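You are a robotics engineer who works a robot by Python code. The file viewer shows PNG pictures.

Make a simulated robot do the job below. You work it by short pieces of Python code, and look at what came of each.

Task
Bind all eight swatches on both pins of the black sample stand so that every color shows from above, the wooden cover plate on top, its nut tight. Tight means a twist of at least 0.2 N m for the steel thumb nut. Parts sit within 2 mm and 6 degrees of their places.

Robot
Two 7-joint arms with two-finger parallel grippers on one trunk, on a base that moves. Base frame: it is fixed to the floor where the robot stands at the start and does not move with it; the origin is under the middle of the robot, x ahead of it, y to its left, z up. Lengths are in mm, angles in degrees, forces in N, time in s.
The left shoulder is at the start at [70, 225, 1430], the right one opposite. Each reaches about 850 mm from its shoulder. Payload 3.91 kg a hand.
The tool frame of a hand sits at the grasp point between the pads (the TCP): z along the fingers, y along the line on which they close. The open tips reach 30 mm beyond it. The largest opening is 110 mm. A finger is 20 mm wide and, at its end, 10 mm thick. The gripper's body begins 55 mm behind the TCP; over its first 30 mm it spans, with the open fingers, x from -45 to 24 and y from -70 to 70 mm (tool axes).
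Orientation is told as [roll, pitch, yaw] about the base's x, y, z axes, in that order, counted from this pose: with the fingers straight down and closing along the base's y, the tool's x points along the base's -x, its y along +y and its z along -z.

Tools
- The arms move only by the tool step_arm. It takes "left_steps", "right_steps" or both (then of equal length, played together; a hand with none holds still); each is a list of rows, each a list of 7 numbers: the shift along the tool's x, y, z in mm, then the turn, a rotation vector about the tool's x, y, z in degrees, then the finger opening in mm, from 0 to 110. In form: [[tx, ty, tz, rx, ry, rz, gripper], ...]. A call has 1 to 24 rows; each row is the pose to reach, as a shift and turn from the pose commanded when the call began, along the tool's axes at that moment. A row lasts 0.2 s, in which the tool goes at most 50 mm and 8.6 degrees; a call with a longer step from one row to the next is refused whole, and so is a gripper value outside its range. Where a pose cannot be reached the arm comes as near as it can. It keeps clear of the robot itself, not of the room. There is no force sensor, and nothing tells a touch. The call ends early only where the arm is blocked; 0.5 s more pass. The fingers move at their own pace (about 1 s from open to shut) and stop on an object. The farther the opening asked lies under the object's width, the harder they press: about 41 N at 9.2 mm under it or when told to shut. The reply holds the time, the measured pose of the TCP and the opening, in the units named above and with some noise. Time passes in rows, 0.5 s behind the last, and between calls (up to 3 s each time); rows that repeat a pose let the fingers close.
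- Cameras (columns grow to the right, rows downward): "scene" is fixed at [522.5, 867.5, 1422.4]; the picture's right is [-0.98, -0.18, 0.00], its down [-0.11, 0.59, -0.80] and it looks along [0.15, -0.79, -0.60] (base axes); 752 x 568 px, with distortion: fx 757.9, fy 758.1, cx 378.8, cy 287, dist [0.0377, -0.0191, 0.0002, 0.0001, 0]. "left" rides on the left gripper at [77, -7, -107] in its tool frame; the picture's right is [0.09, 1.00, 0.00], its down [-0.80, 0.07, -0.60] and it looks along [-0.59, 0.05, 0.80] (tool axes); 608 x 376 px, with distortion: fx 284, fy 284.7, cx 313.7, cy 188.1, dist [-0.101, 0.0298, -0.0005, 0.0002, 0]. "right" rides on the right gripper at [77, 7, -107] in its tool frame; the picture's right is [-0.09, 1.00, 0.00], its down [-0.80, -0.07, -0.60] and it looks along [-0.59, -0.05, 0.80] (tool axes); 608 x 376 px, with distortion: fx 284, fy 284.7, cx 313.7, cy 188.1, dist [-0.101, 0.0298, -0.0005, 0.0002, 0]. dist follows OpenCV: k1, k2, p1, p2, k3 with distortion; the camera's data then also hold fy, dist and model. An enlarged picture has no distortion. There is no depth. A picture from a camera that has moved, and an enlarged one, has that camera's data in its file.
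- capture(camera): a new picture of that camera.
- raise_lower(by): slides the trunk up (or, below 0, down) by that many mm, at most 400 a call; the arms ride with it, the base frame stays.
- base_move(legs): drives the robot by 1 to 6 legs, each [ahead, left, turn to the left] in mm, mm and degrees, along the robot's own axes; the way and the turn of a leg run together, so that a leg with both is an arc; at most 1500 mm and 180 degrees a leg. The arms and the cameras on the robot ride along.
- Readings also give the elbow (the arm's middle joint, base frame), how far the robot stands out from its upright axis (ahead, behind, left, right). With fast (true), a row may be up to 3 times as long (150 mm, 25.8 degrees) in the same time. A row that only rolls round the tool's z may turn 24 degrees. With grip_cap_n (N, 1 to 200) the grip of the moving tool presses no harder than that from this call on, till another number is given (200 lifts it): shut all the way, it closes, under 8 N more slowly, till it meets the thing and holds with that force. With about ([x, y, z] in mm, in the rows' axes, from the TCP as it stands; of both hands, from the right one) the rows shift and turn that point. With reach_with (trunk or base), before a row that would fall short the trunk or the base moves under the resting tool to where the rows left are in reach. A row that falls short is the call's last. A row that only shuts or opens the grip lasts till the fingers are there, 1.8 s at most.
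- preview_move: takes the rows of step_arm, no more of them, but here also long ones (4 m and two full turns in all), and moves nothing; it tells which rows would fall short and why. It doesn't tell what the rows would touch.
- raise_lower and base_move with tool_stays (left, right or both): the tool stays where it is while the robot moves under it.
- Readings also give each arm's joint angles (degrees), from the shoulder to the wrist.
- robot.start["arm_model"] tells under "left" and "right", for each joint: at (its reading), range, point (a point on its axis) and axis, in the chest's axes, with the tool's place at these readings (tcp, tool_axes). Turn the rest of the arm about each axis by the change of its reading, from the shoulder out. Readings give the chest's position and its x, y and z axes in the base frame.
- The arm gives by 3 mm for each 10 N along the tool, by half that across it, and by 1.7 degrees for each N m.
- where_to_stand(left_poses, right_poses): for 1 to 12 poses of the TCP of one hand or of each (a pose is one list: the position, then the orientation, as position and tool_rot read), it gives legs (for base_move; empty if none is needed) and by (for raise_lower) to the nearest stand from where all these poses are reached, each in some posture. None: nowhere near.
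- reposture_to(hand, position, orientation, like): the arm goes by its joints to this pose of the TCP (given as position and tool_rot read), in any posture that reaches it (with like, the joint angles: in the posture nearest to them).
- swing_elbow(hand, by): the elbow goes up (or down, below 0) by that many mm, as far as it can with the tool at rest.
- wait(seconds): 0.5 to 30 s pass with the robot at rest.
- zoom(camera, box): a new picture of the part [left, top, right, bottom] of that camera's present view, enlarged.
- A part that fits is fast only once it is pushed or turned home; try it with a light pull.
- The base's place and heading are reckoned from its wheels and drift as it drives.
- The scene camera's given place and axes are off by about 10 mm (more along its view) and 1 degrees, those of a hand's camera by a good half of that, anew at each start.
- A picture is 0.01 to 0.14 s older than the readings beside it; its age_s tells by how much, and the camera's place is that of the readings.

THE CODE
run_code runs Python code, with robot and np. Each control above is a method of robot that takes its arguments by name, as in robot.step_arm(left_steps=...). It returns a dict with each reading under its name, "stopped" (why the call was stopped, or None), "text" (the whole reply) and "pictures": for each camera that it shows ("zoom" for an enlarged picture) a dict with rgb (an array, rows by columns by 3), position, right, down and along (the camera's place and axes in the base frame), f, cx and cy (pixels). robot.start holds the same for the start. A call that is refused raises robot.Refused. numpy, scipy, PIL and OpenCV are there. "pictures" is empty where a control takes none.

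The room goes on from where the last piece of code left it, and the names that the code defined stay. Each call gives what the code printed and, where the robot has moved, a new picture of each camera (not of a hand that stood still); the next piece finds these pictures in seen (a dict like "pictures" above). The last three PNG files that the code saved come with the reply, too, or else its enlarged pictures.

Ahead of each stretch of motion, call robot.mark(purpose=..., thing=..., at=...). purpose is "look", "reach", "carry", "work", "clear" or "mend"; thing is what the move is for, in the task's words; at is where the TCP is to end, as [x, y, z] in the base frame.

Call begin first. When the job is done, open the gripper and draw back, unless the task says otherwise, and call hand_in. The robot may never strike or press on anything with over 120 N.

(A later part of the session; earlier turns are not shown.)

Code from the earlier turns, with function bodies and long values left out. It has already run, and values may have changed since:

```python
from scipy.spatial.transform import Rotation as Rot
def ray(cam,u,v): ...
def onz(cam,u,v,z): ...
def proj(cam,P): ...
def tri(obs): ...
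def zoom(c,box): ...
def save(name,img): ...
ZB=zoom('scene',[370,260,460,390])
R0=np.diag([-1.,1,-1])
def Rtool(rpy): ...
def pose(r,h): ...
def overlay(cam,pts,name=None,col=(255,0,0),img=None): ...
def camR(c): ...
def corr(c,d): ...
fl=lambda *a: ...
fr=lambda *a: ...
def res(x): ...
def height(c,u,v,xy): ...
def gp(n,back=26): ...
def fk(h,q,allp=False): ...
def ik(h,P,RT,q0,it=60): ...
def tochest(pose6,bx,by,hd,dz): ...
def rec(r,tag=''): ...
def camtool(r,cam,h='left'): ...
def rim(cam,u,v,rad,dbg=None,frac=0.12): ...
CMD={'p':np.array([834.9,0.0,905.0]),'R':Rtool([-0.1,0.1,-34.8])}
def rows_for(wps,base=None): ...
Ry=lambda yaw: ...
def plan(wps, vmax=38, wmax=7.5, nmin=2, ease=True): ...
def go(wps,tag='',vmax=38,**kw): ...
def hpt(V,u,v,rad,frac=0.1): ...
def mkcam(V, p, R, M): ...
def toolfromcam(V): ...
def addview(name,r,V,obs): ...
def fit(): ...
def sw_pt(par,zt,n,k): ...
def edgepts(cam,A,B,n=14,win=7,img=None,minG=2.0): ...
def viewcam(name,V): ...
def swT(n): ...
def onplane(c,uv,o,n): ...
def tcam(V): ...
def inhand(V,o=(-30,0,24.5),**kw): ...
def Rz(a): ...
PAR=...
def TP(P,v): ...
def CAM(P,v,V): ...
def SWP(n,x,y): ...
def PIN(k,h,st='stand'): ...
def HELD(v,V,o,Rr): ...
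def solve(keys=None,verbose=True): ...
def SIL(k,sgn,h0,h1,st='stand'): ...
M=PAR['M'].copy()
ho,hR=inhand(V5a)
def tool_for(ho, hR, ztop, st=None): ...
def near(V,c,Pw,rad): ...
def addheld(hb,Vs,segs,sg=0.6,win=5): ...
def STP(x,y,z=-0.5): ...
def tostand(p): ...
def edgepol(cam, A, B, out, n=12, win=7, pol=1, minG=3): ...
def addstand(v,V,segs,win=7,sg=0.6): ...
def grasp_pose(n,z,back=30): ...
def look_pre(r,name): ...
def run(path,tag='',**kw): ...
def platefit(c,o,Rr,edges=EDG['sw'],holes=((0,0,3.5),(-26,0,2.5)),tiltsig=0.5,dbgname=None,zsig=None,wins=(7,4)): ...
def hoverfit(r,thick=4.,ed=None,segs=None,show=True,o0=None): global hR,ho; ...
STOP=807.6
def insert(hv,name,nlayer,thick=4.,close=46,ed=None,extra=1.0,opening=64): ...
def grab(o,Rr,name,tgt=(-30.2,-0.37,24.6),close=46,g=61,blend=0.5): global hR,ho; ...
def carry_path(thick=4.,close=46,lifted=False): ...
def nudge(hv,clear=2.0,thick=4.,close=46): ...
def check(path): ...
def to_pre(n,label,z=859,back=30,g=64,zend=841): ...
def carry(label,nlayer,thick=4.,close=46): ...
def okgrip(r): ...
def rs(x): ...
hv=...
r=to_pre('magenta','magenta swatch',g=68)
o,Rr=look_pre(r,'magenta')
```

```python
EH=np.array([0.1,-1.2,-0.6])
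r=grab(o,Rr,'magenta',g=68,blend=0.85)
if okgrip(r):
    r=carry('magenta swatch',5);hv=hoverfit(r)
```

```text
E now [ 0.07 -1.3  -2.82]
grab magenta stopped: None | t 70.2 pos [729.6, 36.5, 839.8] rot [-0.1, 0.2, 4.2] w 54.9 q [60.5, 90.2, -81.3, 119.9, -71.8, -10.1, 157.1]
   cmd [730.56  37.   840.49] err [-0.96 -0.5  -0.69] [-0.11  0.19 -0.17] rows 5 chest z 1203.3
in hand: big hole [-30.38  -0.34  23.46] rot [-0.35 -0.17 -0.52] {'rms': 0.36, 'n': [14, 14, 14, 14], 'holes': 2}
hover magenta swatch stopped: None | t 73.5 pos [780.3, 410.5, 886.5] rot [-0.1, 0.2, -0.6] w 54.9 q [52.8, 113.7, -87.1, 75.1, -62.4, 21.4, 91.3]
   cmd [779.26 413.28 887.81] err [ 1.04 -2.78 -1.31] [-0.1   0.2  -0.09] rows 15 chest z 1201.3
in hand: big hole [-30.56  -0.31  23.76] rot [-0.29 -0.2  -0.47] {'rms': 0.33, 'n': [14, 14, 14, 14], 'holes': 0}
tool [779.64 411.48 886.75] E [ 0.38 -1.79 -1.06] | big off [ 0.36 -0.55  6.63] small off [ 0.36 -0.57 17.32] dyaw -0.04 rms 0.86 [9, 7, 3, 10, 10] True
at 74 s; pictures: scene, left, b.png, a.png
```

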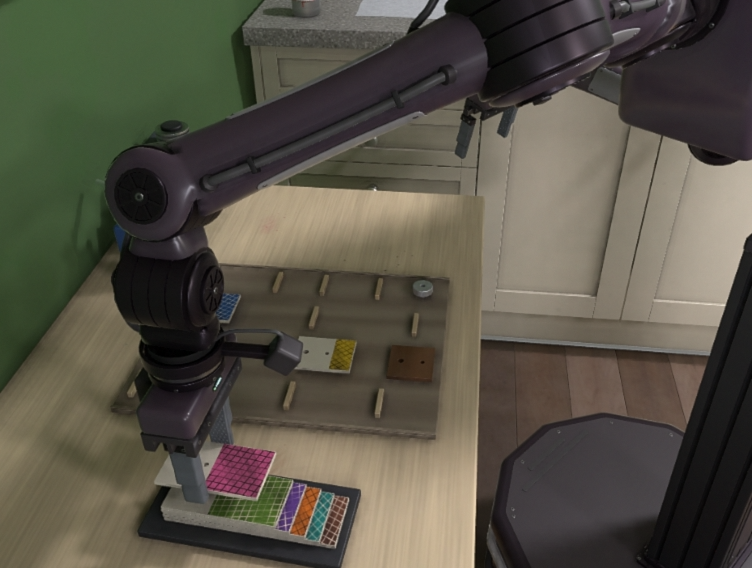

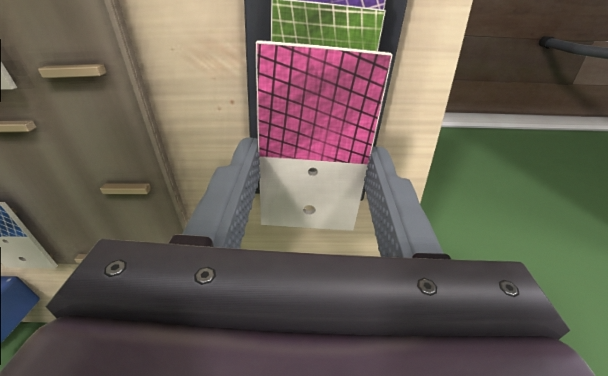

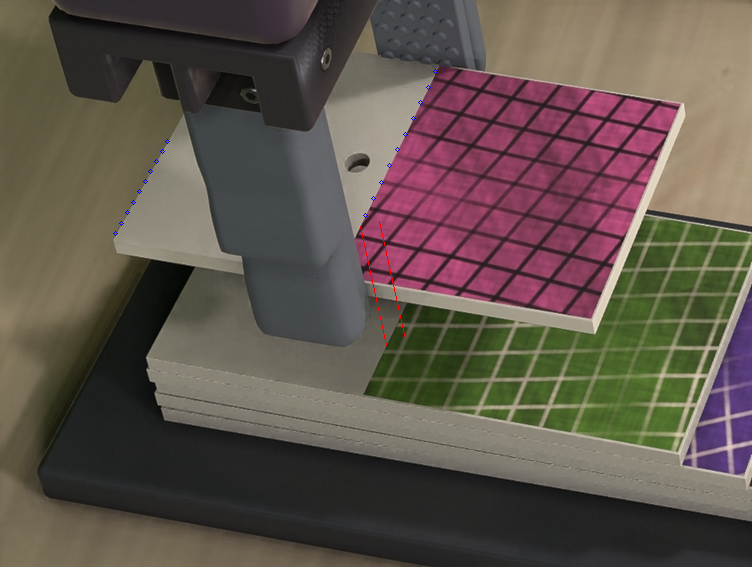

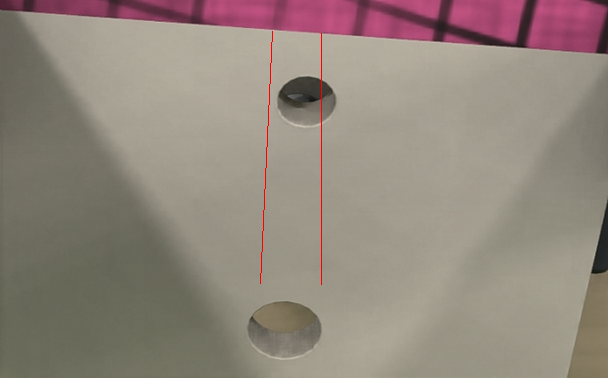

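```python
STOP0=STOP;STOP=STOP0-1.2
r=insert(hv,'magenta swatch',5,opening=68)
```

```text
insert magenta swatch stopped: None | t 75.3 pos [779.3, 411.6, 860.7] rot [-0.1, 0.1, -0.6] w 54.9 q [53.4, 110.9, -92.1, 73.0, -57.5, 22.1, 92.5]
   cmd [778.9  413.84 856.58] err [ 0.4  -2.24  4.12] [-0.1   0.1  -0.05] rows 7 chest z 1202.9
in hand: big hole [-30.36  -0.35  23.32] rot [-0.23 -0.41 -0.5 ] {'rms': 0.73, 'n': [14, 14, 14, 14], 'holes': 0}
descent 31.2, short by 5.2
NOT RELEASED
at 75 s; pictures: scene, left, a.png, b.png
```

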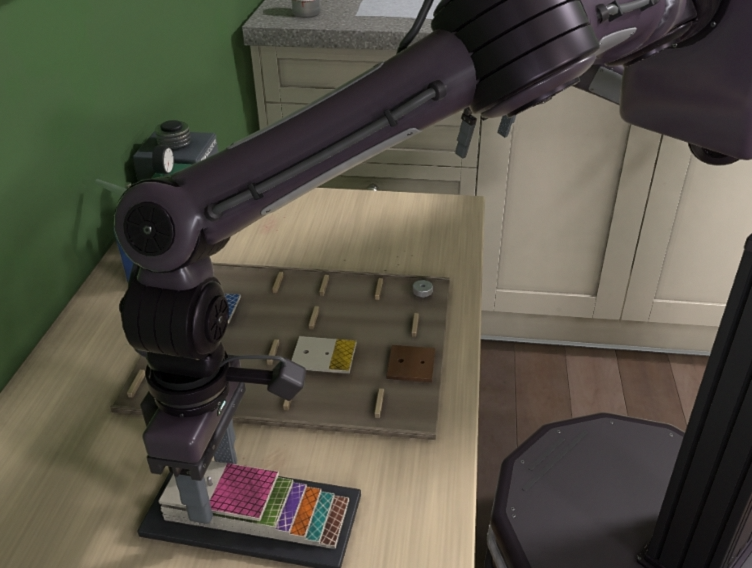

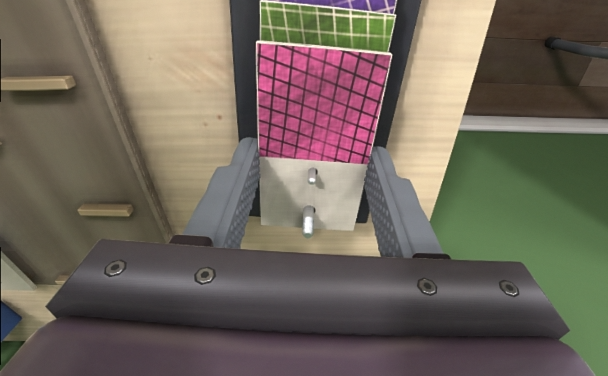

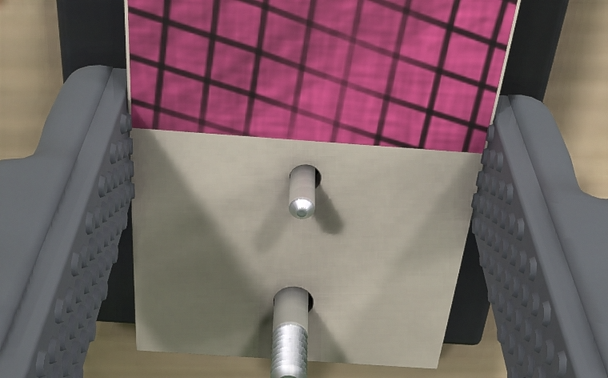

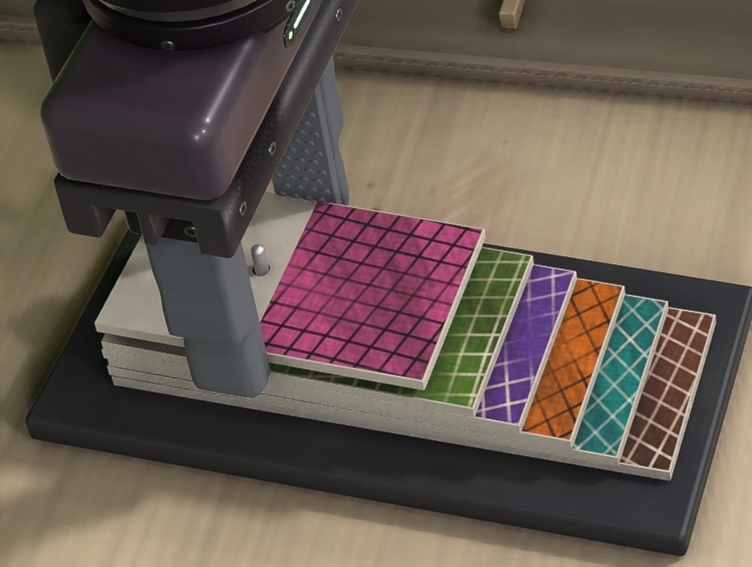

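```python
p=CMD['p'].copy()
r=run([(p+[0,-0.2,-0.8],CMD['R'],46),(p+[0,-0.3,-1.2],CMD['R'],46)],'settle')
if r['left_position'][2]<858.8:
    robot.mark(purpose='clear',thing='magenta swatch',at=[779,413,856])
    r=run([(CMD['p'],CMD['R'],68)],'release')
    save('b.png',zoom('scene',[130,440,360,568])['rgb'])
    r=to_pre('blue','blue swatch',g=68);o,Rr=look_pre(r,'blue')
```

```text
settle stopped: None | t 75.7 pos [779.3, 411.6, 860.7] rot [-0.1, 0.1, -0.6] w 54.9 q [53.4, 110.8, -92.1, 72.9, -57.6, 22.0, 92.5]
   cmd [778.9  413.54 855.38] err [ 0.4  -1.94  5.32] [-0.1   0.1  -0.05] rows 2 chest z 1202.9
at 76 s; pictures: scene
```

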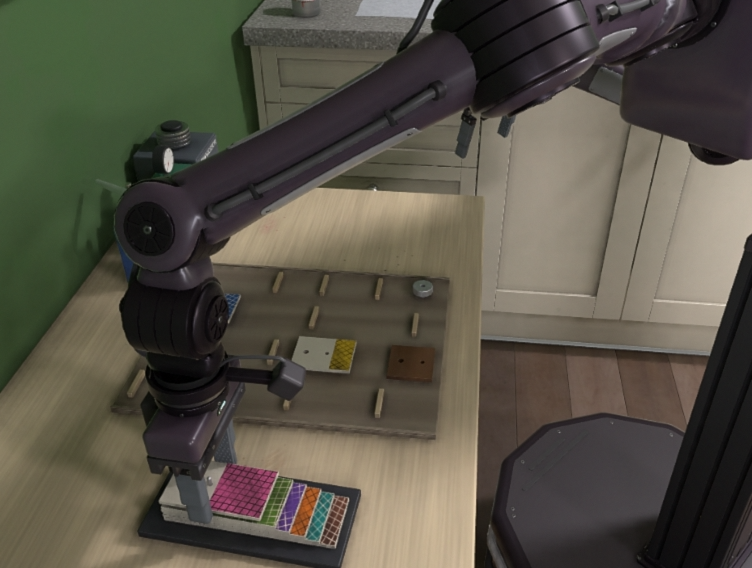

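```python
TIP=32.4;STOP=STOP0
robot.mark(purpose='clear',thing='magenta swatch',at=[779,413,860])
p=CMD['p']+[0,0,4.2]
r=run([(p,CMD['R'],46),(p,CMD['R'],68)],'release')
save('b.png',zoom('scene',[130,440,360,568])['rgb'])
r=to_pre('blue','blue swatch',g=68,zend=842);o,Rr=look_pre(r,'blue')
```

```text
release stopped: None | t 76.9 pos [779.5, 413.3, 858.0] rot [0.0, 0.2, -0.6] w 67.8 q [53.5, 111.4, -92.1, 73.9, -57.4, 21.6, 92.9]
   cmd [778.9  413.54 859.58] err [ 0.6  -0.24 -1.58] [ 0.    0.2  -0.05] rows 2 chest z 1202.1
pre blue stopped: None | t 79.3 pos [909.6, 118.4, 856.6] rot [0.1, 0.0, 3.5] w 67.8 q [59.3, 78.2, -66.8, 73.7, -81.4, -4.0, 122.3]
   cmd [908.6 120.4 859. ] err [ 1.  -2.  -2.4] [ 0.1   0.01 -0.37] rows 10 chest z 1201.0
swatch in tool frame [-29.57   3.41  41.26] [-0.15  0.02  0.07] {'rms': 0.39, 'n': [14, 14, 14, 12], 'holes': 2}
at 79 s; pictures: scene, left, b.png, a.png
```

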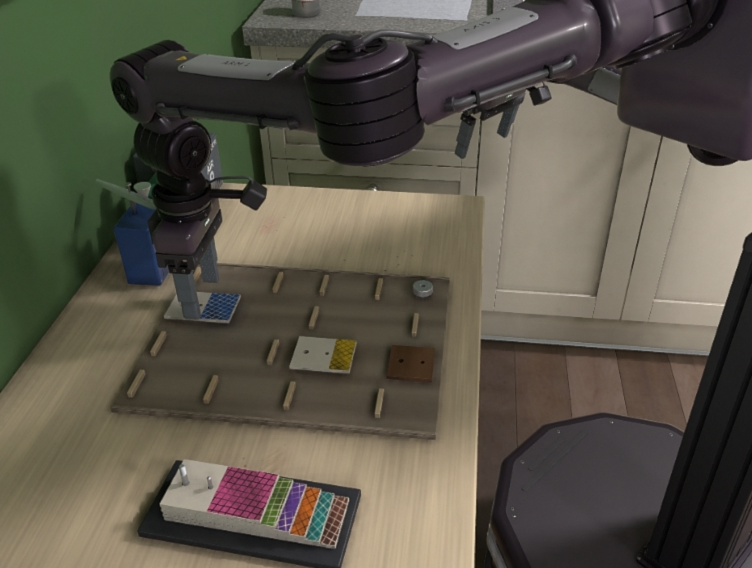

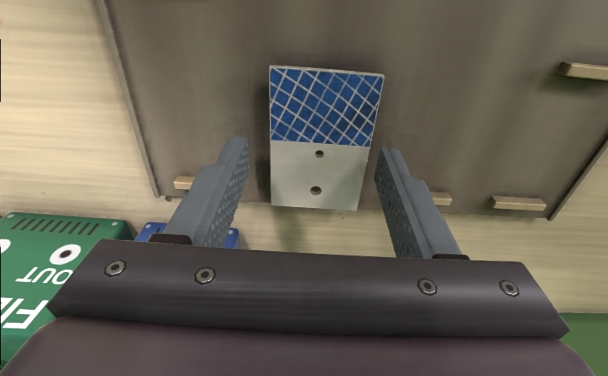

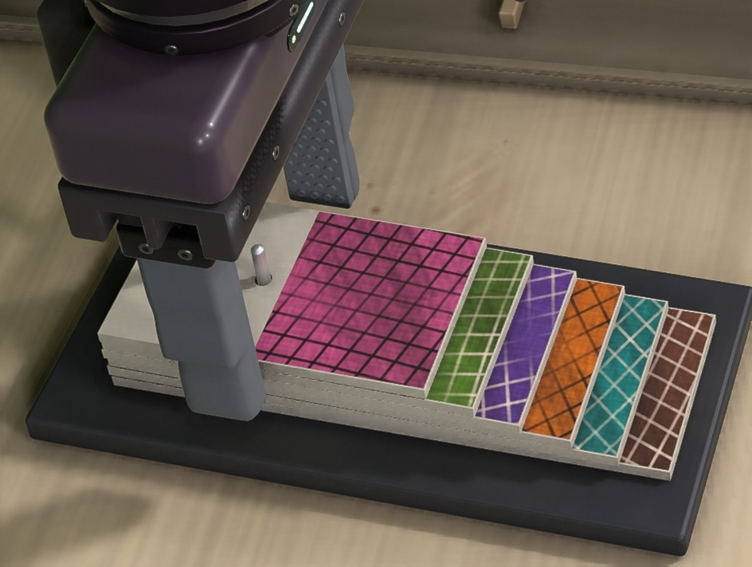

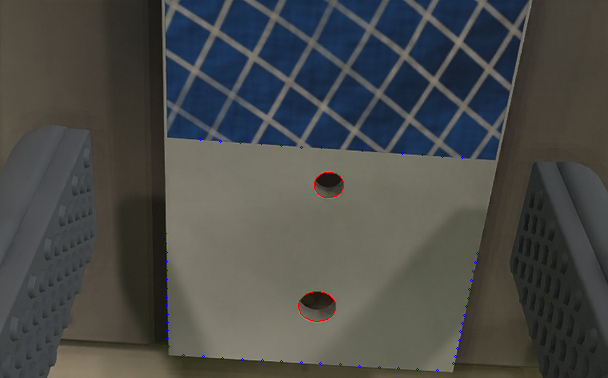

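```python
ETYP=np.array([0,-0.9,-0.5]);EH=np.array([0.2,-1.5,-0.8])
def okgrip(r):return 53<r['left_gripper_width']<56.8 and abs(ho[1])<1.2 and 22<ho[2]<28.3 and abs(ho[0]+30)<4
r=grab(o,Rr,'blue',g=68,blend=0.75,tgt=(-30.2,-0.37,26.5))
if okgrip(r):
    r=carry('blue swatch',6);hv=hoverfit(r)
```

```text
E now [ 0.67 -3.47 -2.27]
grab blue stopped: None | t 81.0 pos [908.4, 120.6, 842.5] rot [0.2, 0.2, 4.1] w 54.8 q [57.6, 77.8, -67.4, 72.8, -79.3, -3.6, 122.2]
   cmd [908.23 121.95 842.91] err [ 0.17 -1.35 -0.41] [ 0.18  0.21 -0.24] rows 5 chest z 1200.9
in hand: big hole [-30.95  -0.24  26.56] rot [ 0.17 -0.27 -0.25] {'rms': 0.4, 'n': [14, 14, 14, 12], 'holes': 2}
hover blue swatch stopped: None | t 83.9 pos [778.4, 412.7, 889.2] rot [0.0, -0.1, -0.9] w 54.8 q [50.6, 114.4, -85.9, 75.6, -61.4, 22.5, 91.5]
   cmd [778.59 413.62 891.11] err [-0.19 -0.92 -1.91] [-0.   -0.1  -0.12] rows 13 chest z 1202.1
in hand: big hole [-31.01  -0.25  26.65] rot [ 0.15 -0.24 -0.26] {'rms': 0.24, 'n': [14, 14, 14, 12], 'holes': 0}
tool [778.61 412.68 889.83] E [ 0.01 -0.95 -1.28] | big off [-0.11  0.52  6.96] small off [-0.11  0.56 17.52] dyaw 0.10 rms 1.40 [9, 7, 3, 10, 10] True
at 84 s; pictures: scene, left, b.png, a.png
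```

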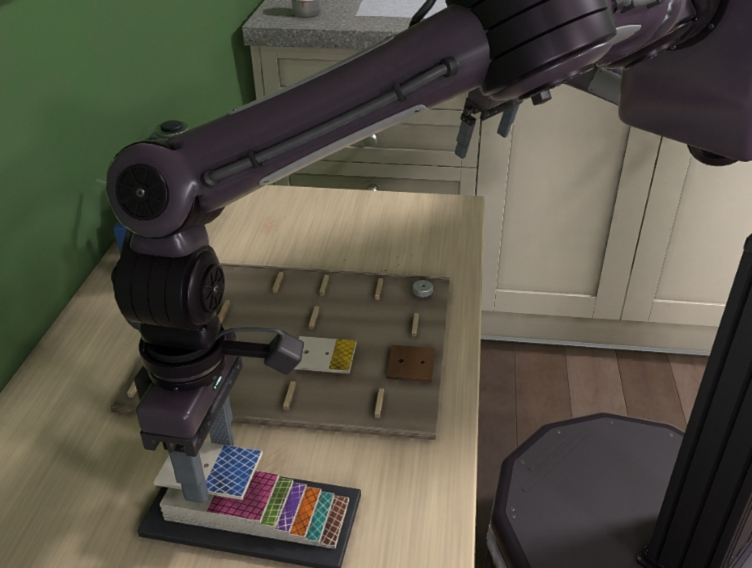

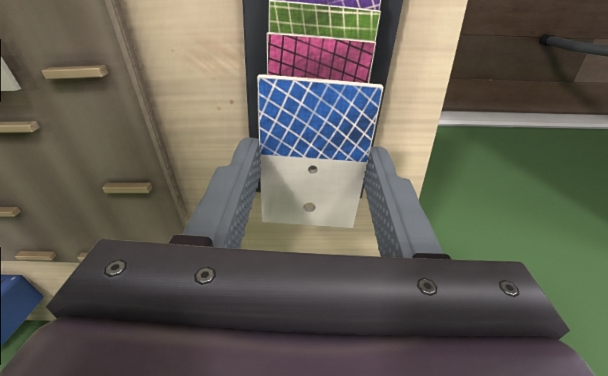

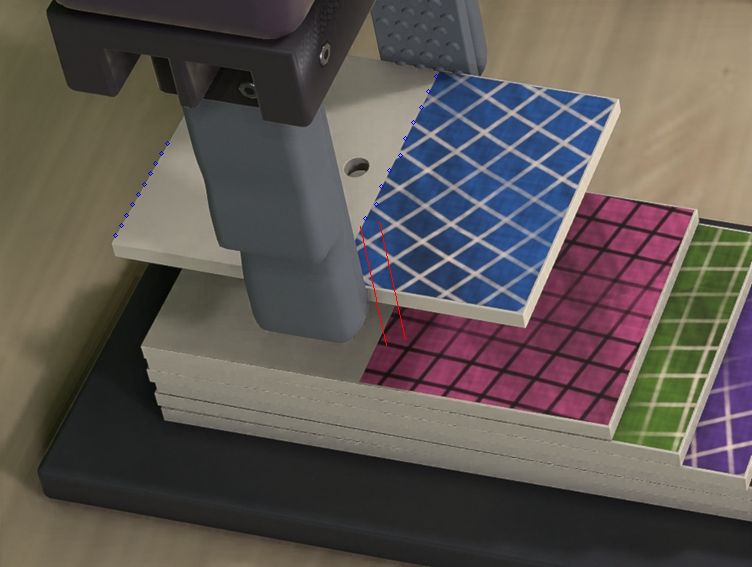

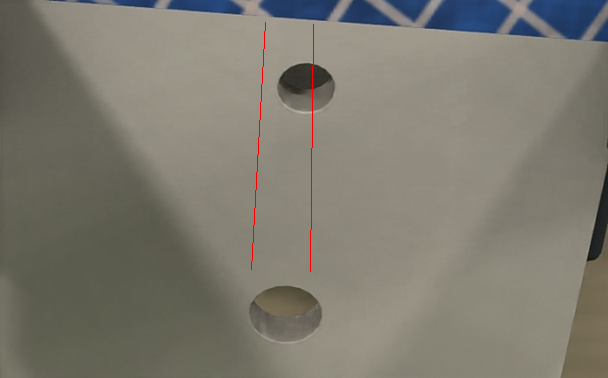

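```python
def insert(hv,name,nlayer,thick=4.,close=46,ed=None,opening=68):
    tips=TIP-(ho[2]+thick);top=STOP+4*nlayer+thick+max(tips-0.5,-0.5);D_=hv['top']-top
    cor=-(hv['eb']+hv['es'])/2;cor[2]=0;p0=CMD['p']+cor;Rn=Rz(hv['dy'])@CMD['R']
    ds=[d for d in(0.3,2.5,6,11,16.5,22) if d<D_-3.5]+[D_-1.8,D_]
    r=run([(p0+[0,0,-d],Rn,close) for d in ds],'insert '+name)
    Vh=zoom('left',[220,118,405,233]);o2,R2=inhand(Vh,o=ho,holes=(),**({'edges':ed} if ed else {}));save('a.png',Vh['rgb'])
    dz=r['left_position'][2]-(hv['p'][2]-D_);print('descent %.1f, short by %.1f'%(D_,dz))
    if np.abs(o2-ho).max()<1.2 and dz<3:
        robot.mark(purpose='clear',thing=name,at=[round(float(x)) for x in CMD['p']])
        r=run([(CMD['p'],CMD['R'],opening)],'release')
    else:print('NOT RELEASED')
    save('b.png',zoom('scene',[130,440,360,568])['rgb']);return r
r=insert(hv,'blue swatch',6)
```

```text
insert blue swatch stopped: None | t 85.8 pos [780.0, 413.2, 863.9] rot [-0.1, -0.1, -0.9] w 54.8 q [51.3, 112.0, -90.2, 74.2, -57.3, 22.7, 92.8]
   cmd [778.71 413.09 864.76] err [ 1.29  0.11 -0.86] [-0.1  -0.1  -0.22] rows 8 chest z 1200.9
in hand: big hole [-30.92  -0.26  26.52] rot [ 0.15 -0.2  -0.28] {'rms': 0.29, 'n': [14, 14, 14, 12], 'holes': 0}
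descent 26.3, short by 0.4
release stopped: None | t 86.7 pos [778.8, 413.3, 864.8] rot [-0.1, 0.0, -0.9] w 67.7 q [51.2, 111.9, -90.2, 74.1, -57.4, 22.7, 92.7]
   cmd [778.71 413.09 864.76] err [0.09 0.21 0.04] [-0.1   0.   -0.22] rows 1 chest z 1200.8
at 87 s; pictures: scene, left, a.png, b.png
```

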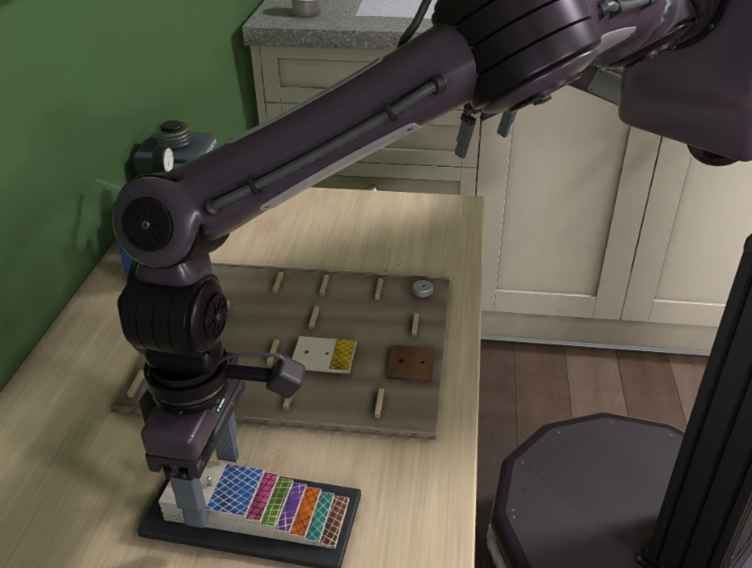

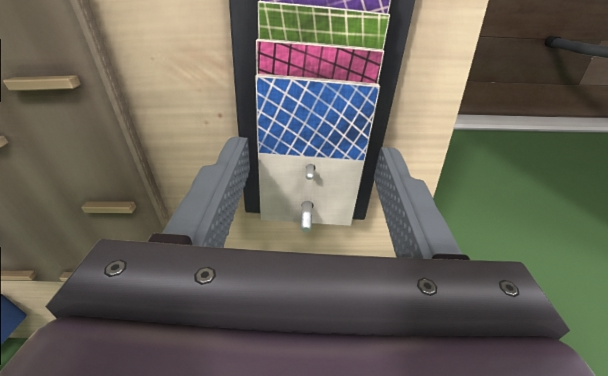

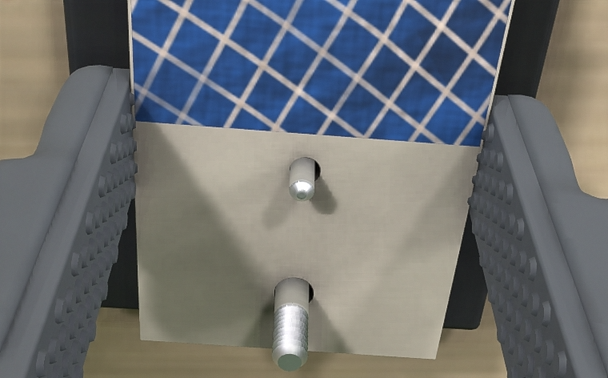

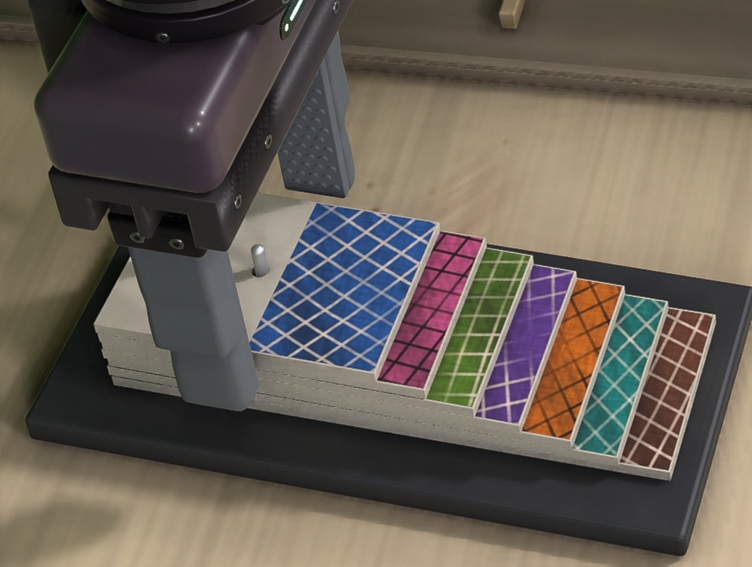

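```python
r=to_pre('yellow','yellow swatch',g=68,zend=842);o,Rr=look_pre(r,'yellow');ryp=r
YC=zoom('left',[190,0,420,100]);save('b.png',YC['rgb'])
```

```text
pre yellow stopped: None | t 89.4 pos [720.2, 185.8, 860.7] rot [0.1, 0.0, 3.0] w 67.7 q [57.8, 115.4, -85.6, 119.0, -61.7, -0.3, 132.0]
   cmd [721.72 184.88 859.  ] err [-1.52  0.92  1.7 ] [ 0.1   0.01 -0.4 ] rows 8 chest z 1201.1
swatch in tool frame [-30.6   -1.73  44.51] [-0.2  -0.02  0.41] {'rms': 0.34, 'n': [14, 14, 14, 14], 'holes': 2}
at 89 s; pictures: scene, left, a.png, b.png
```

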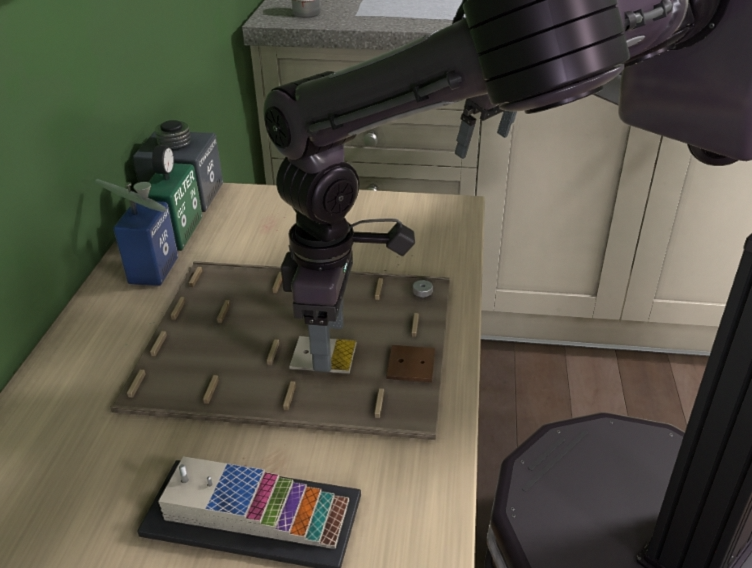

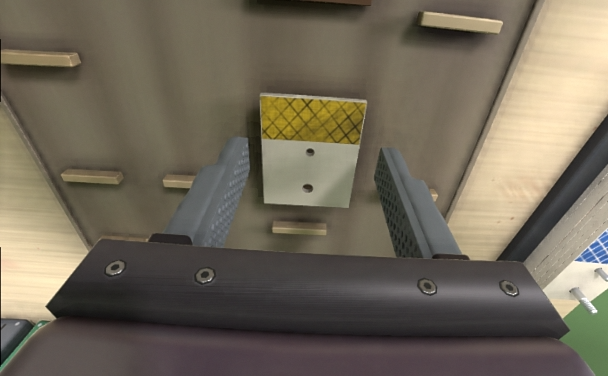

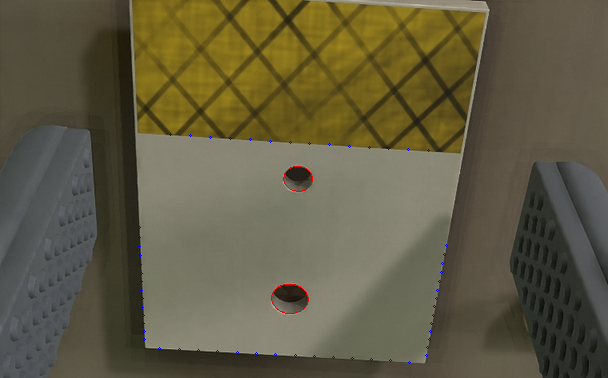

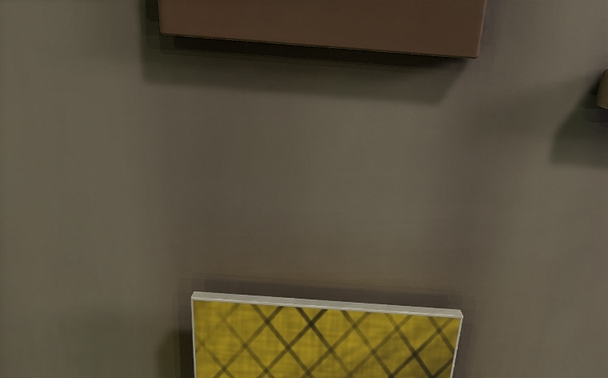

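```python
oy=o.copy();EH=np.array([0.1,-1.3,-1.0])
r=grab(o,Rr,'yellow',g=68,blend=0.65,tgt=(-30.2,-0.37,26.5))
if okgrip(r):
    r=carry('yellow swatch',7);hv=hoverfit(r)
```

```text
E now [-0.7   1.59  0.98]
grab yellow stopped: None | t 91.3 pos [722.7, 183.7, 840.6] rot [0.1, 0.2, 4.0] w 54.8 q [56.8, 113.0, -87.8, 117.2, -59.0, -1.5, 132.9]
   cmd [721.77 184.74 841.95] err [ 0.93 -1.04 -1.35] [ 0.09  0.21 -0.21] rows 5 chest z 1201.1
in hand: big hole [-29.25  -0.37  26.3 ] rot [-0.15 -0.21 -0.56] {'rms': 0.33, 'n': [14, 14, 14, 14], 'holes': 2}
hover yellow swatch stopped: None | t 94.2 pos [782.8, 413.4, 889.9] rot [0.2, 0.2, -0.6] w 54.8 q [49.1, 114.2, -85.1, 75.5, -60.8, 22.8, 92.4]
   cmd [780.39 413.37 891.05] err [ 2.41  0.03 -1.15] [ 0.2   0.2  -0.13] rows 11 chest z 1199.8
in hand: big hole [-29.38  -0.37  26.52] rot [-0.1  -0.22 -0.54] {'rms': 0.22, 'n': [14, 14, 14, 14], 'holes': 0}
tool [780.75 413.17 889.63] E [ 0.36 -0.2  -1.42] | big off [0.37 1.21 6.83] small off [ 0.37  1.21 17.44] dyaw -0.01 rms 0.88 [9, 7, 3, 10, 10] True
at 94 s; pictures: scene, left, b.png, a.png
```

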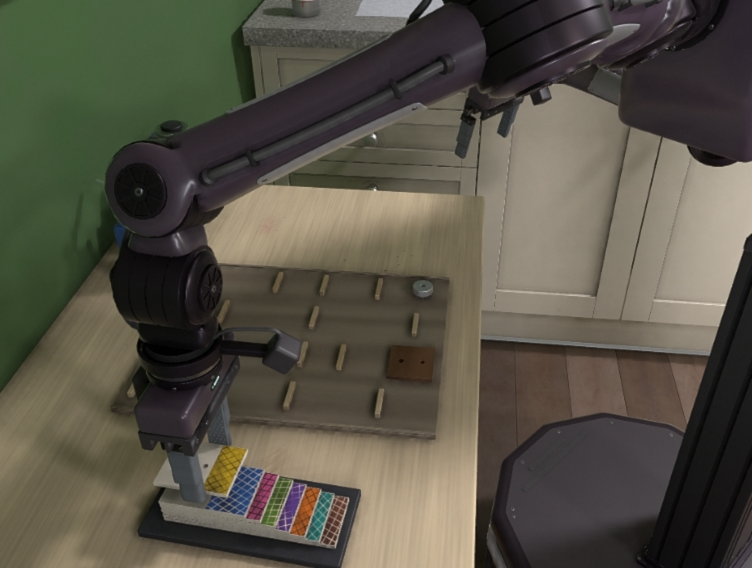

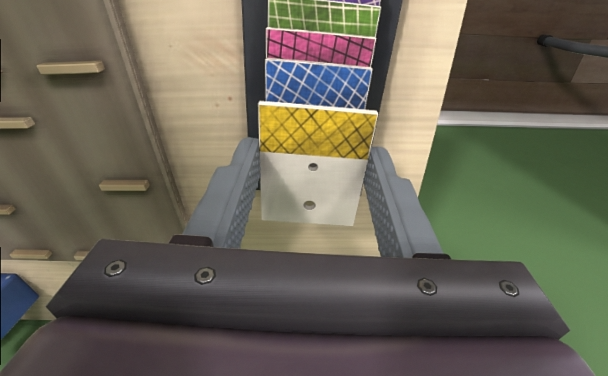

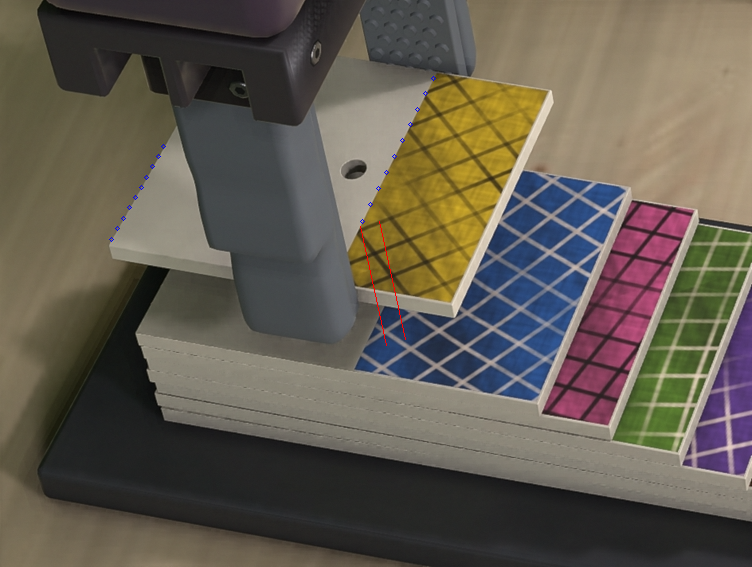

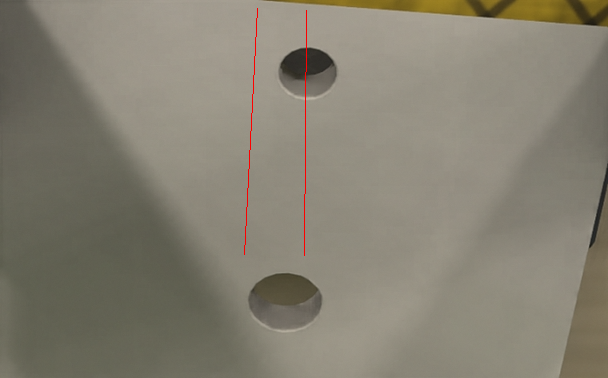

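```python
hv['eb'][1]+=0.2;hv['es'][1]+=0.2
r=insert(hv,'yellow swatch',7)
CV=zoom('scene',[372,325,452,395]);NU=zoom('scene',[395,265,450,310])
```

```text
insert yellow swatch stopped: None | t 95.9 pos [780.7, 412.6, 868.9] rot [0.3, 0.2, -0.5] w 54.8 q [49.7, 112.6, -88.4, 75.2, -57.7, 22.4, 93.8]
   cmd [780.02 411.96 868.96] err [ 0.68  0.64 -0.06] [ 0.3   0.2  -0.02] rows 7 chest z 1199.8
in hand: big hole [-29.28  -0.38  26.36] rot [-0.11 -0.19 -0.55] {'rms': 0.5, 'n': [14, 14, 14, 14], 'holes': 0}
descent 22.1, short by 1.4
release stopped: None | t 96.6 pos [781.2, 412.8, 868.7] rot [-0.2, -0.1, -0.5] w 67.7 q [49.8, 112.4, -88.5, 74.6, -57.6, 23.1, 93.5]
   cmd [780.02 411.96 868.96] err [ 1.18  0.84 -0.26] [-0.2  -0.1  -0.02] rows 1 chest z 1199.8
at 97 s; pictures: scene, left, a.png, b.png
```

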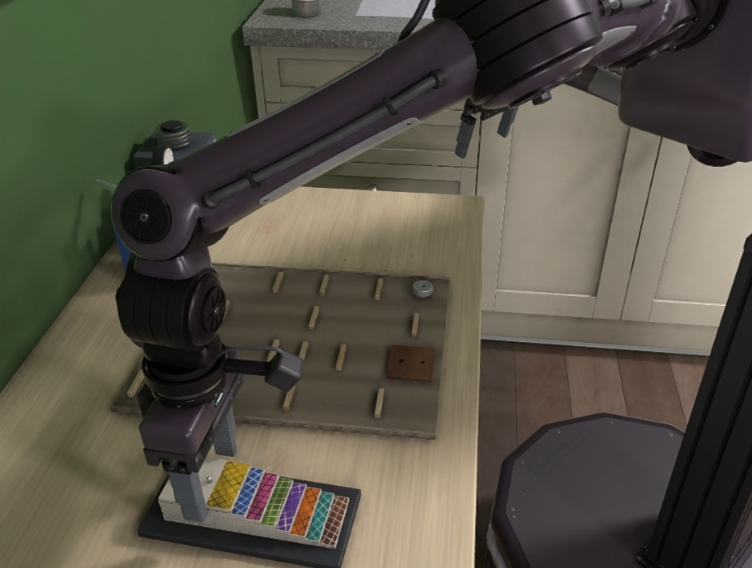

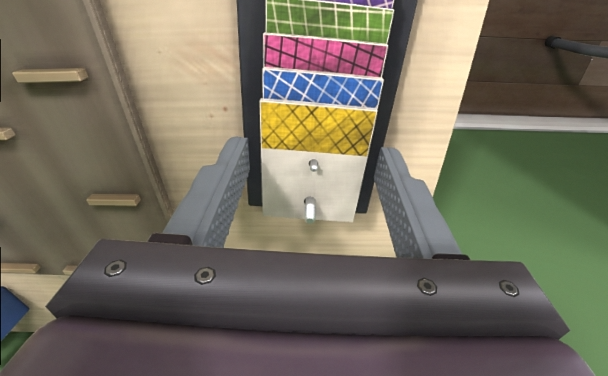

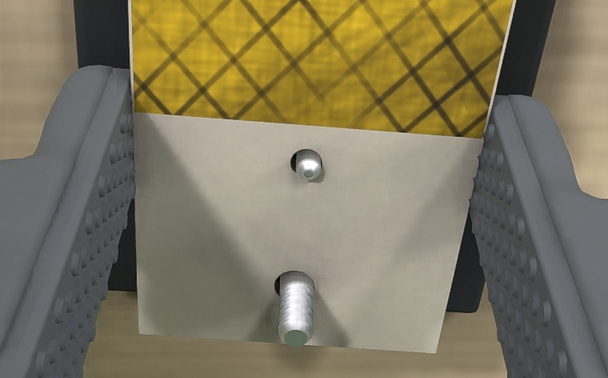

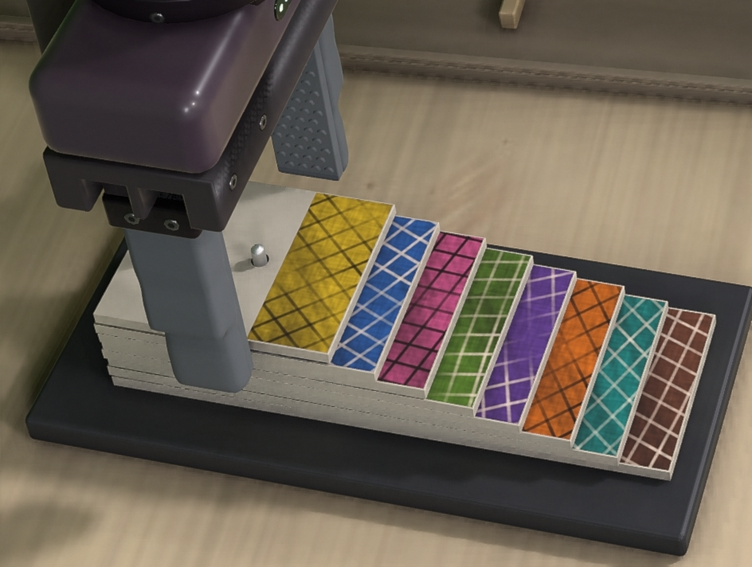

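```python
save('a.png',CV['rgb']);save('b.png',NU['rgb'])
cc=corr(ZB,PAR['S'])
hb_=hpt(ZB,314,438,11,frac=0.15);hs_=hpt(ZB,407,445,9,frac=0.15)
for z in(806,808,810,812):
    P=np.array([onz(cc,*p,z) for p in[hb_,hs_,(274,371),(464,383),(451,517),(253,504)]]);print(z,P[:,:2].round(1).tolist(),np.linalg.norm(P[0]-P[1]))
# far top edge of the cover as the hand camera saw it above yellow
pt_=np.r_[PAR['yellow'][:2],PAR['zt']]-pose(ryp,'left')[1]@oy;c=mkcam(YC,pt_,pose(ryp,'left')[1],M)
for z in(806,808,810,812):print(z,onz(c,160,34,z),onz(c,479,57,z))
```

```text
rim [312.85 438.06] (17.2, 26.5, 72, 0.67)
  rim [406.98 445.18] (12.4, 18.8, 59, 0.15)
806 [[637.6, 171.6], [611.4, 169.9], [653.2, 145.4], [599.3, 141.1], [595.6, 196.4], [649.1, 200.7]] 26.20385540959836
808 [[637.2, 173.8], [611.2, 172.1], [652.8, 147.7], [599.1, 143.4], [595.4, 198.5], [648.7, 202.9]] 26.118827690432965
810 [[636.9, 176.0], [610.9, 174.3], [652.4, 150.0], [598.9, 145.7], [595.2, 200.6], [648.3, 205.0]] 26.03379997126767
812 [[636.5, 178.2], [610.6, 176.5], [652.0, 152.2], [598.6, 148.0], [594.9, 202.7], [647.9, 207.1]] 25.948772252102266
806 [652.47 147.65 806.  ] [648.57 204.81 806.  ]
808 [652.38 148.04 808.  ] [648.53 204.45 808.  ]
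810 [652.29 148.43 810.  ] [648.49 204.1  810.  ]
812 [652.21 148.81 812.  ] [648.46 203.75 812.  ]
at 97 s; pictures: a.png, b.png
```

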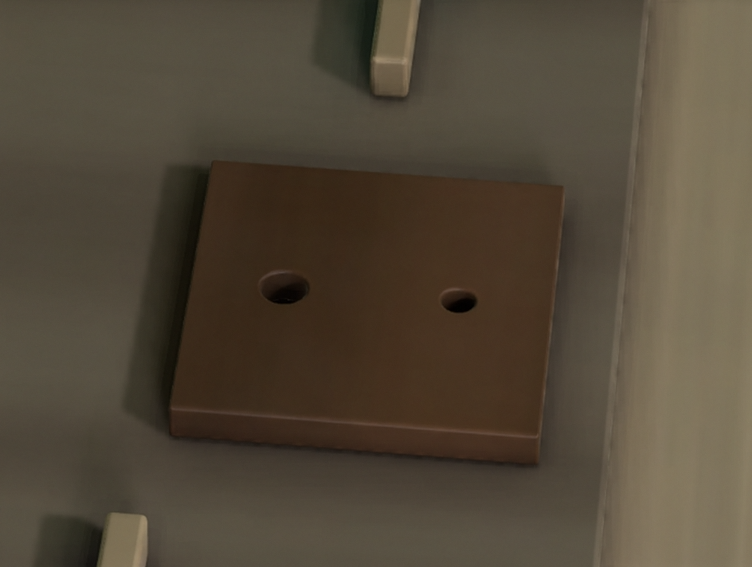

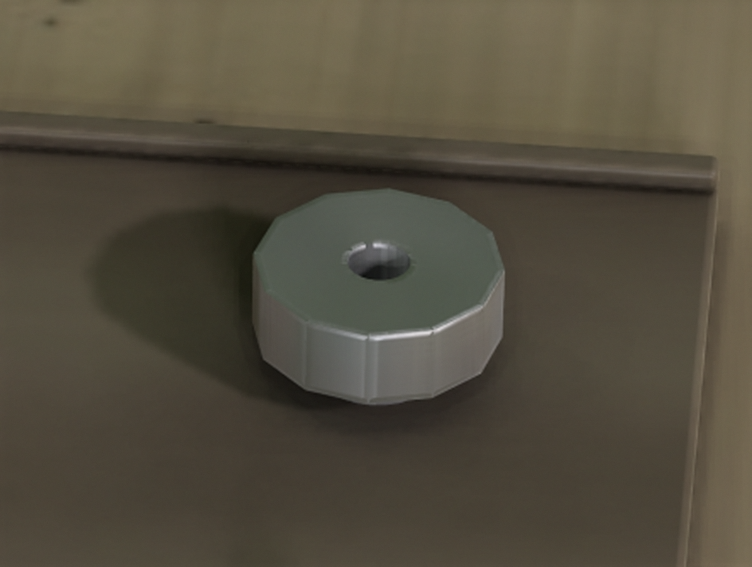

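```python
PAR['cover']=np.array([637.05,174.7,3.7]);ZC_=808.9
r=to_pre('cover','wooden cover plate',z=854,back=26,g=68,zend=837)
Vc=zoom('left',[222,80,402,192]);Vc2=zoom('left',[222,100,402,212])
```

```text
pre cover stopped: None | t 98.9 pos [608.9, 170.5, 851.9] rot [0.3, 0.0, 3.4] w 67.7 q [60.4, 129.1, -98.7, 138.6, -54.6, -10.5, 133.0]
   cmd [611.1  173.02 854.  ] err [-2.2  -2.52 -2.1 ] [ 0.3   0.02 -0.5 ] rows 9 chest z 1200.7
at 99 s; pictures: scene, left, 260_zoom.png, 261_zoom.png
```

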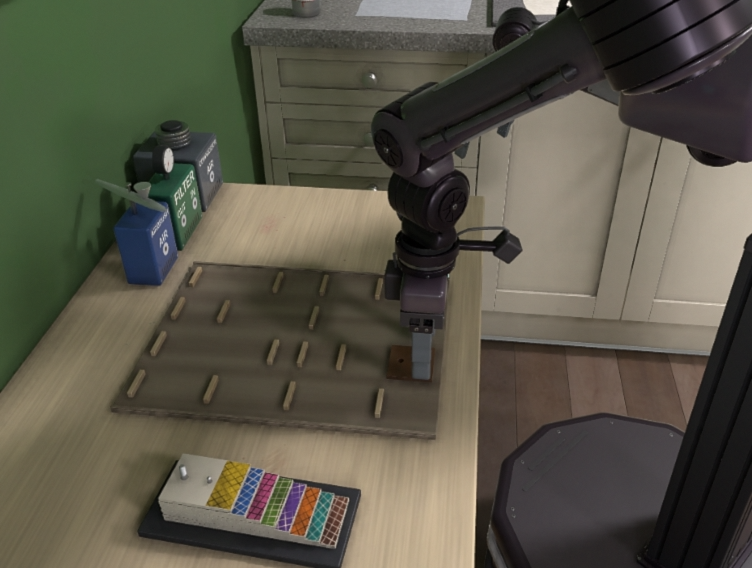

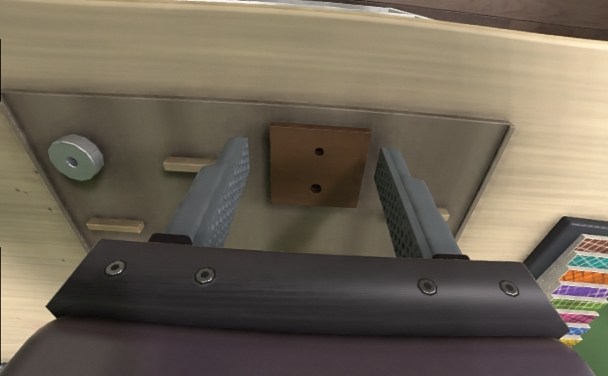

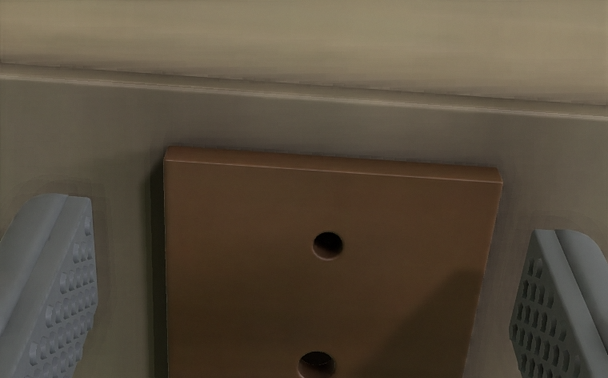

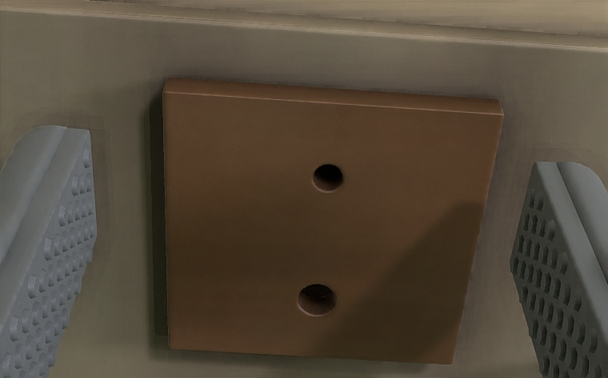

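```python
rcp=r;Vn1=zoom('left',[28,120,129,195]);save('b.png',Vn1['rgb'])
c=tcam(Vc2);p,R=pose(r,'left');o=R.T@(np.r_[PAR['cover'][:2],ZC_]-p);print(o)
EC=[((-34,-27.9),(12,-27.9)),((-34,27.9),(12,27.9)),((14,-24),(14,24))]
hb_=hpt(Vc2,317,300,18,frac=0.15);hs_=hpt(Vc2,328,178,14,frac=0.15)
for z in(42,43,44,45):
    up=np.array([0,0,-1.]);b,s_=onz(c,*hb_,z),onz(c,*hs_,z);ax=(b-s_)/np.linalg.norm(b-s_);ny=np.cross(up,ax);Rr=np.c_[ax,ny,up];W=lambda x,y:b+Rr@[x,y,0]
    print(z,b,np.linalg.norm(b-s_),[np.median([Rr.T@(onz(c,*q,z)-b) for q in edgepts(c,W(*A),W(*B),win=6)],0)[k].round(2) for (A,B),k in zip(EC,(1,1,0))],(Rr.T@(onz(c,330,103,z)-b))[0])
o,Rr,info=platefit(c,o,R.T@Rz(3.7),edges=EC,wins=(9,6,4),dbgname='a.png');print(o,Rot.from_matrix(R0.T@Rr).as_rotvec(degrees=True),info)
```

```text
[-28.35   2.3   43.01]
  rim [315.87 299.52] (31.3, 40.0, 67, 0.37)
  rim [327.3  177.68] (27.4, 31.6, 72, 0.45)
42 [-28.55   3.19  42.  ] 25.99171275151292 [np.float64(-28.0), np.float64(27.76), np.float64(13.87)] -39.7571720462519
43 [-29.28   3.25  43.  ] 26.17424735783563 [np.float64(-28.2), np.float64(27.95), np.float64(13.97)] -40.036378723293396
44 [-30.01   3.3   44.  ] 26.35678196415835 [np.float64(-28.4), np.float64(28.15), np.float64(14.07)] -40.31558540033488
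45 [-30.75   3.36  45.  ] 26.539316570481073 [np.float64(-28.6), np.float64(28.34), np.float64(14.16)] -40.5947920773764
[-28.56   3.09  42.08] [-0.15  0.28  0.14] {'rms': 0.54, 'n': [14, 14, 14], 'holes': 0}
at 99 s; pictures: b.png, a.png
```

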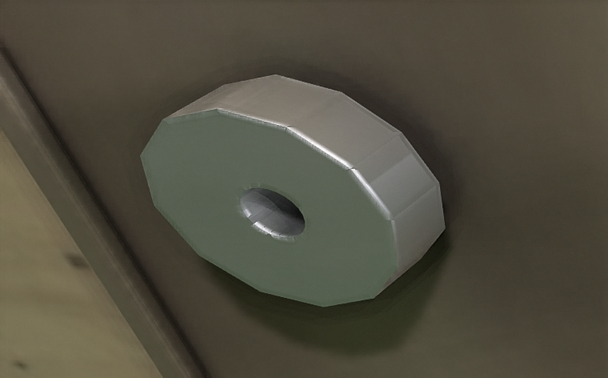

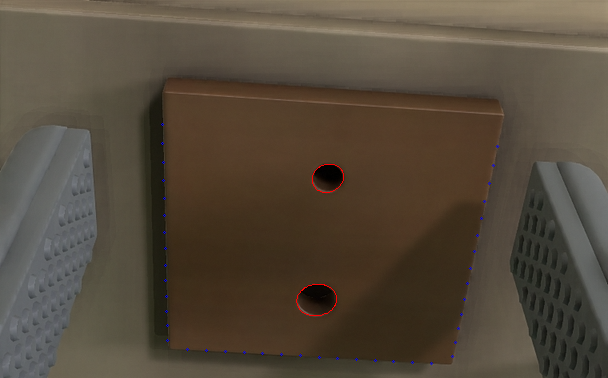

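```python
p,R=pose(rcp,'left');pt_=np.r_[PAR['cover'][:2],ZC_]-R@o;print('tool',pt_)
cn=mkcam(Vn1,pt_,R,M);csn=corr(NU,PAR['S'])
print('nut hole',tri([(cn,272,214),(csn,379,260)]))
vn=[(218,109),(288,127),(352,169),(393,221),(399,271),(373,299),(325,306),(260,292),(199,256),(155,205),(140,156),(162,119)]
vs=[(388,188),(452,202),(493,234),(505,272),(486,307),(433,330),(370,335),(306,320),(264,289),(253,250),(274,216),(325,194)]
for z in(816,817,818,819):
    for c_,vv in((cn,vn),(csn,vs)):
        P=np.array([onz(c_,*q,z) for q in vv]);m=P.mean(0);a=np.arctan2(*(P-m)[:,1::-1].T)
        print(z,m,'R %.2f'%np.linalg.norm(P-m,axis=1).mean(),'vertex angle mod 30: %.1f'%(np.degrees(np.angle(np.exp(12j*a).mean()))/12))
print('side',height(csn,370,404,onz(csn,370,335,817.5)),height(cn,403,133,onz(cn,352,169,817.5)))
def grab(o,Rr,name,tgt,ztop,close=46,g=68,blend=0.7,ed=None,box=[220,118,405,233]):
    global ho,hR
    dyaw=Rot.from_matrix(R0.T@Rr).as_rotvec(degrees=True)[2]+0.4
    Enow=np.r_[PAR[name][:2],ztop]-CMD['R']@o-CMD['p'];print('E now',Enow)
    Rn=Rz(dyaw)@CMD['R'];p=CMD['p']+CMD['R']@o-Rn@np.array(tgt)+blend*(Enow-ETYP);p0=CMD['p']
    f=lambda a,b:np.r_[p0[:2]+(p-p0)[:2]*a,p0[2]+(p-p0)[2]*b]
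    path=[(f(.8,.3),Rn,g),(f(1,.65),Rn,g),(f(1,.9),Rn,g),(p,Rn,g),(p,Rn,close)]
    check(path+[(p+[0,0,25],Rn,close),(p+[20,35,55],Rn,close)])
    r=run(path,'grab '+name)
    V=zoom('left',box);ho,hR=inhand(V,o=tgt,wins=(12,7,4),dbgname='a.png',edges=ed);return r
EC2=[((-14,-27.9),(12,-27.9)),((-14,27.9),(12,27.9)),((14,-24),(14,24))]
r=grab(o,Rr,'cover',(-26,-0.37,27.8),ZC_,ed=EC2,box=[220,112,405,227])
save('b.png',zoom('scene',[372,325,452,395])['rgb'])
```

```text
tool [608.74 169.71 850.97]
nut hole (array([631.13,  30.39, 817.41]), [0.01, 0.01])
816 [632.06  29.23 816.  ] R 13.65 vertex angle mod 30: 3.3
816 [631.35  28.66 816.  ] R 13.53 vertex angle mod 30: 2.8
817 [631.33  30.2  817.  ] R 13.55 vertex angle mod 30: 3.3
817 [631.17  30.02 817.  ] R 13.51 vertex angle mod 30: 2.8
818 [630.6   31.16 818.  ] R 13.45 vertex angle mod 30: 3.3
818 [631.    31.38 818.  ] R 13.49 vertex angle mod 30: 2.8
819 [629.87  32.13 819.  ] R 13.35 vertex angle mod 30: 3.3
819 [630.82  32.73 819.  ] R 13.46 vertex angle mod 30: 2.8
side [629.93  43.97 808.35] [623.47  41.97 808.56]
E now [-2.34 -3.34 -3.02]
grab cover stopped: None | t 100.6 pos [610.6, 174.6, 837.1] rot [0.3, 0.1, 4.4] w 54.8 q [60.0, 126.9, -101.4, 136.2, -52.0, -11.5, 132.7]
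   cmd [611.8  174.69 837.95] err [-1.2  -0.09 -0.85] [ 0.29  0.12 -0.04] rows 5 chest z 1200.7
in hand: big hole [-26.25  -0.57  27.57] rot [-0.23 -0.02 -1.07] {'rms': 0.7, 'n': [13, 14, 14], 'holes': 1}
at 101 s; pictures: scene, left, a.png, b.png
```

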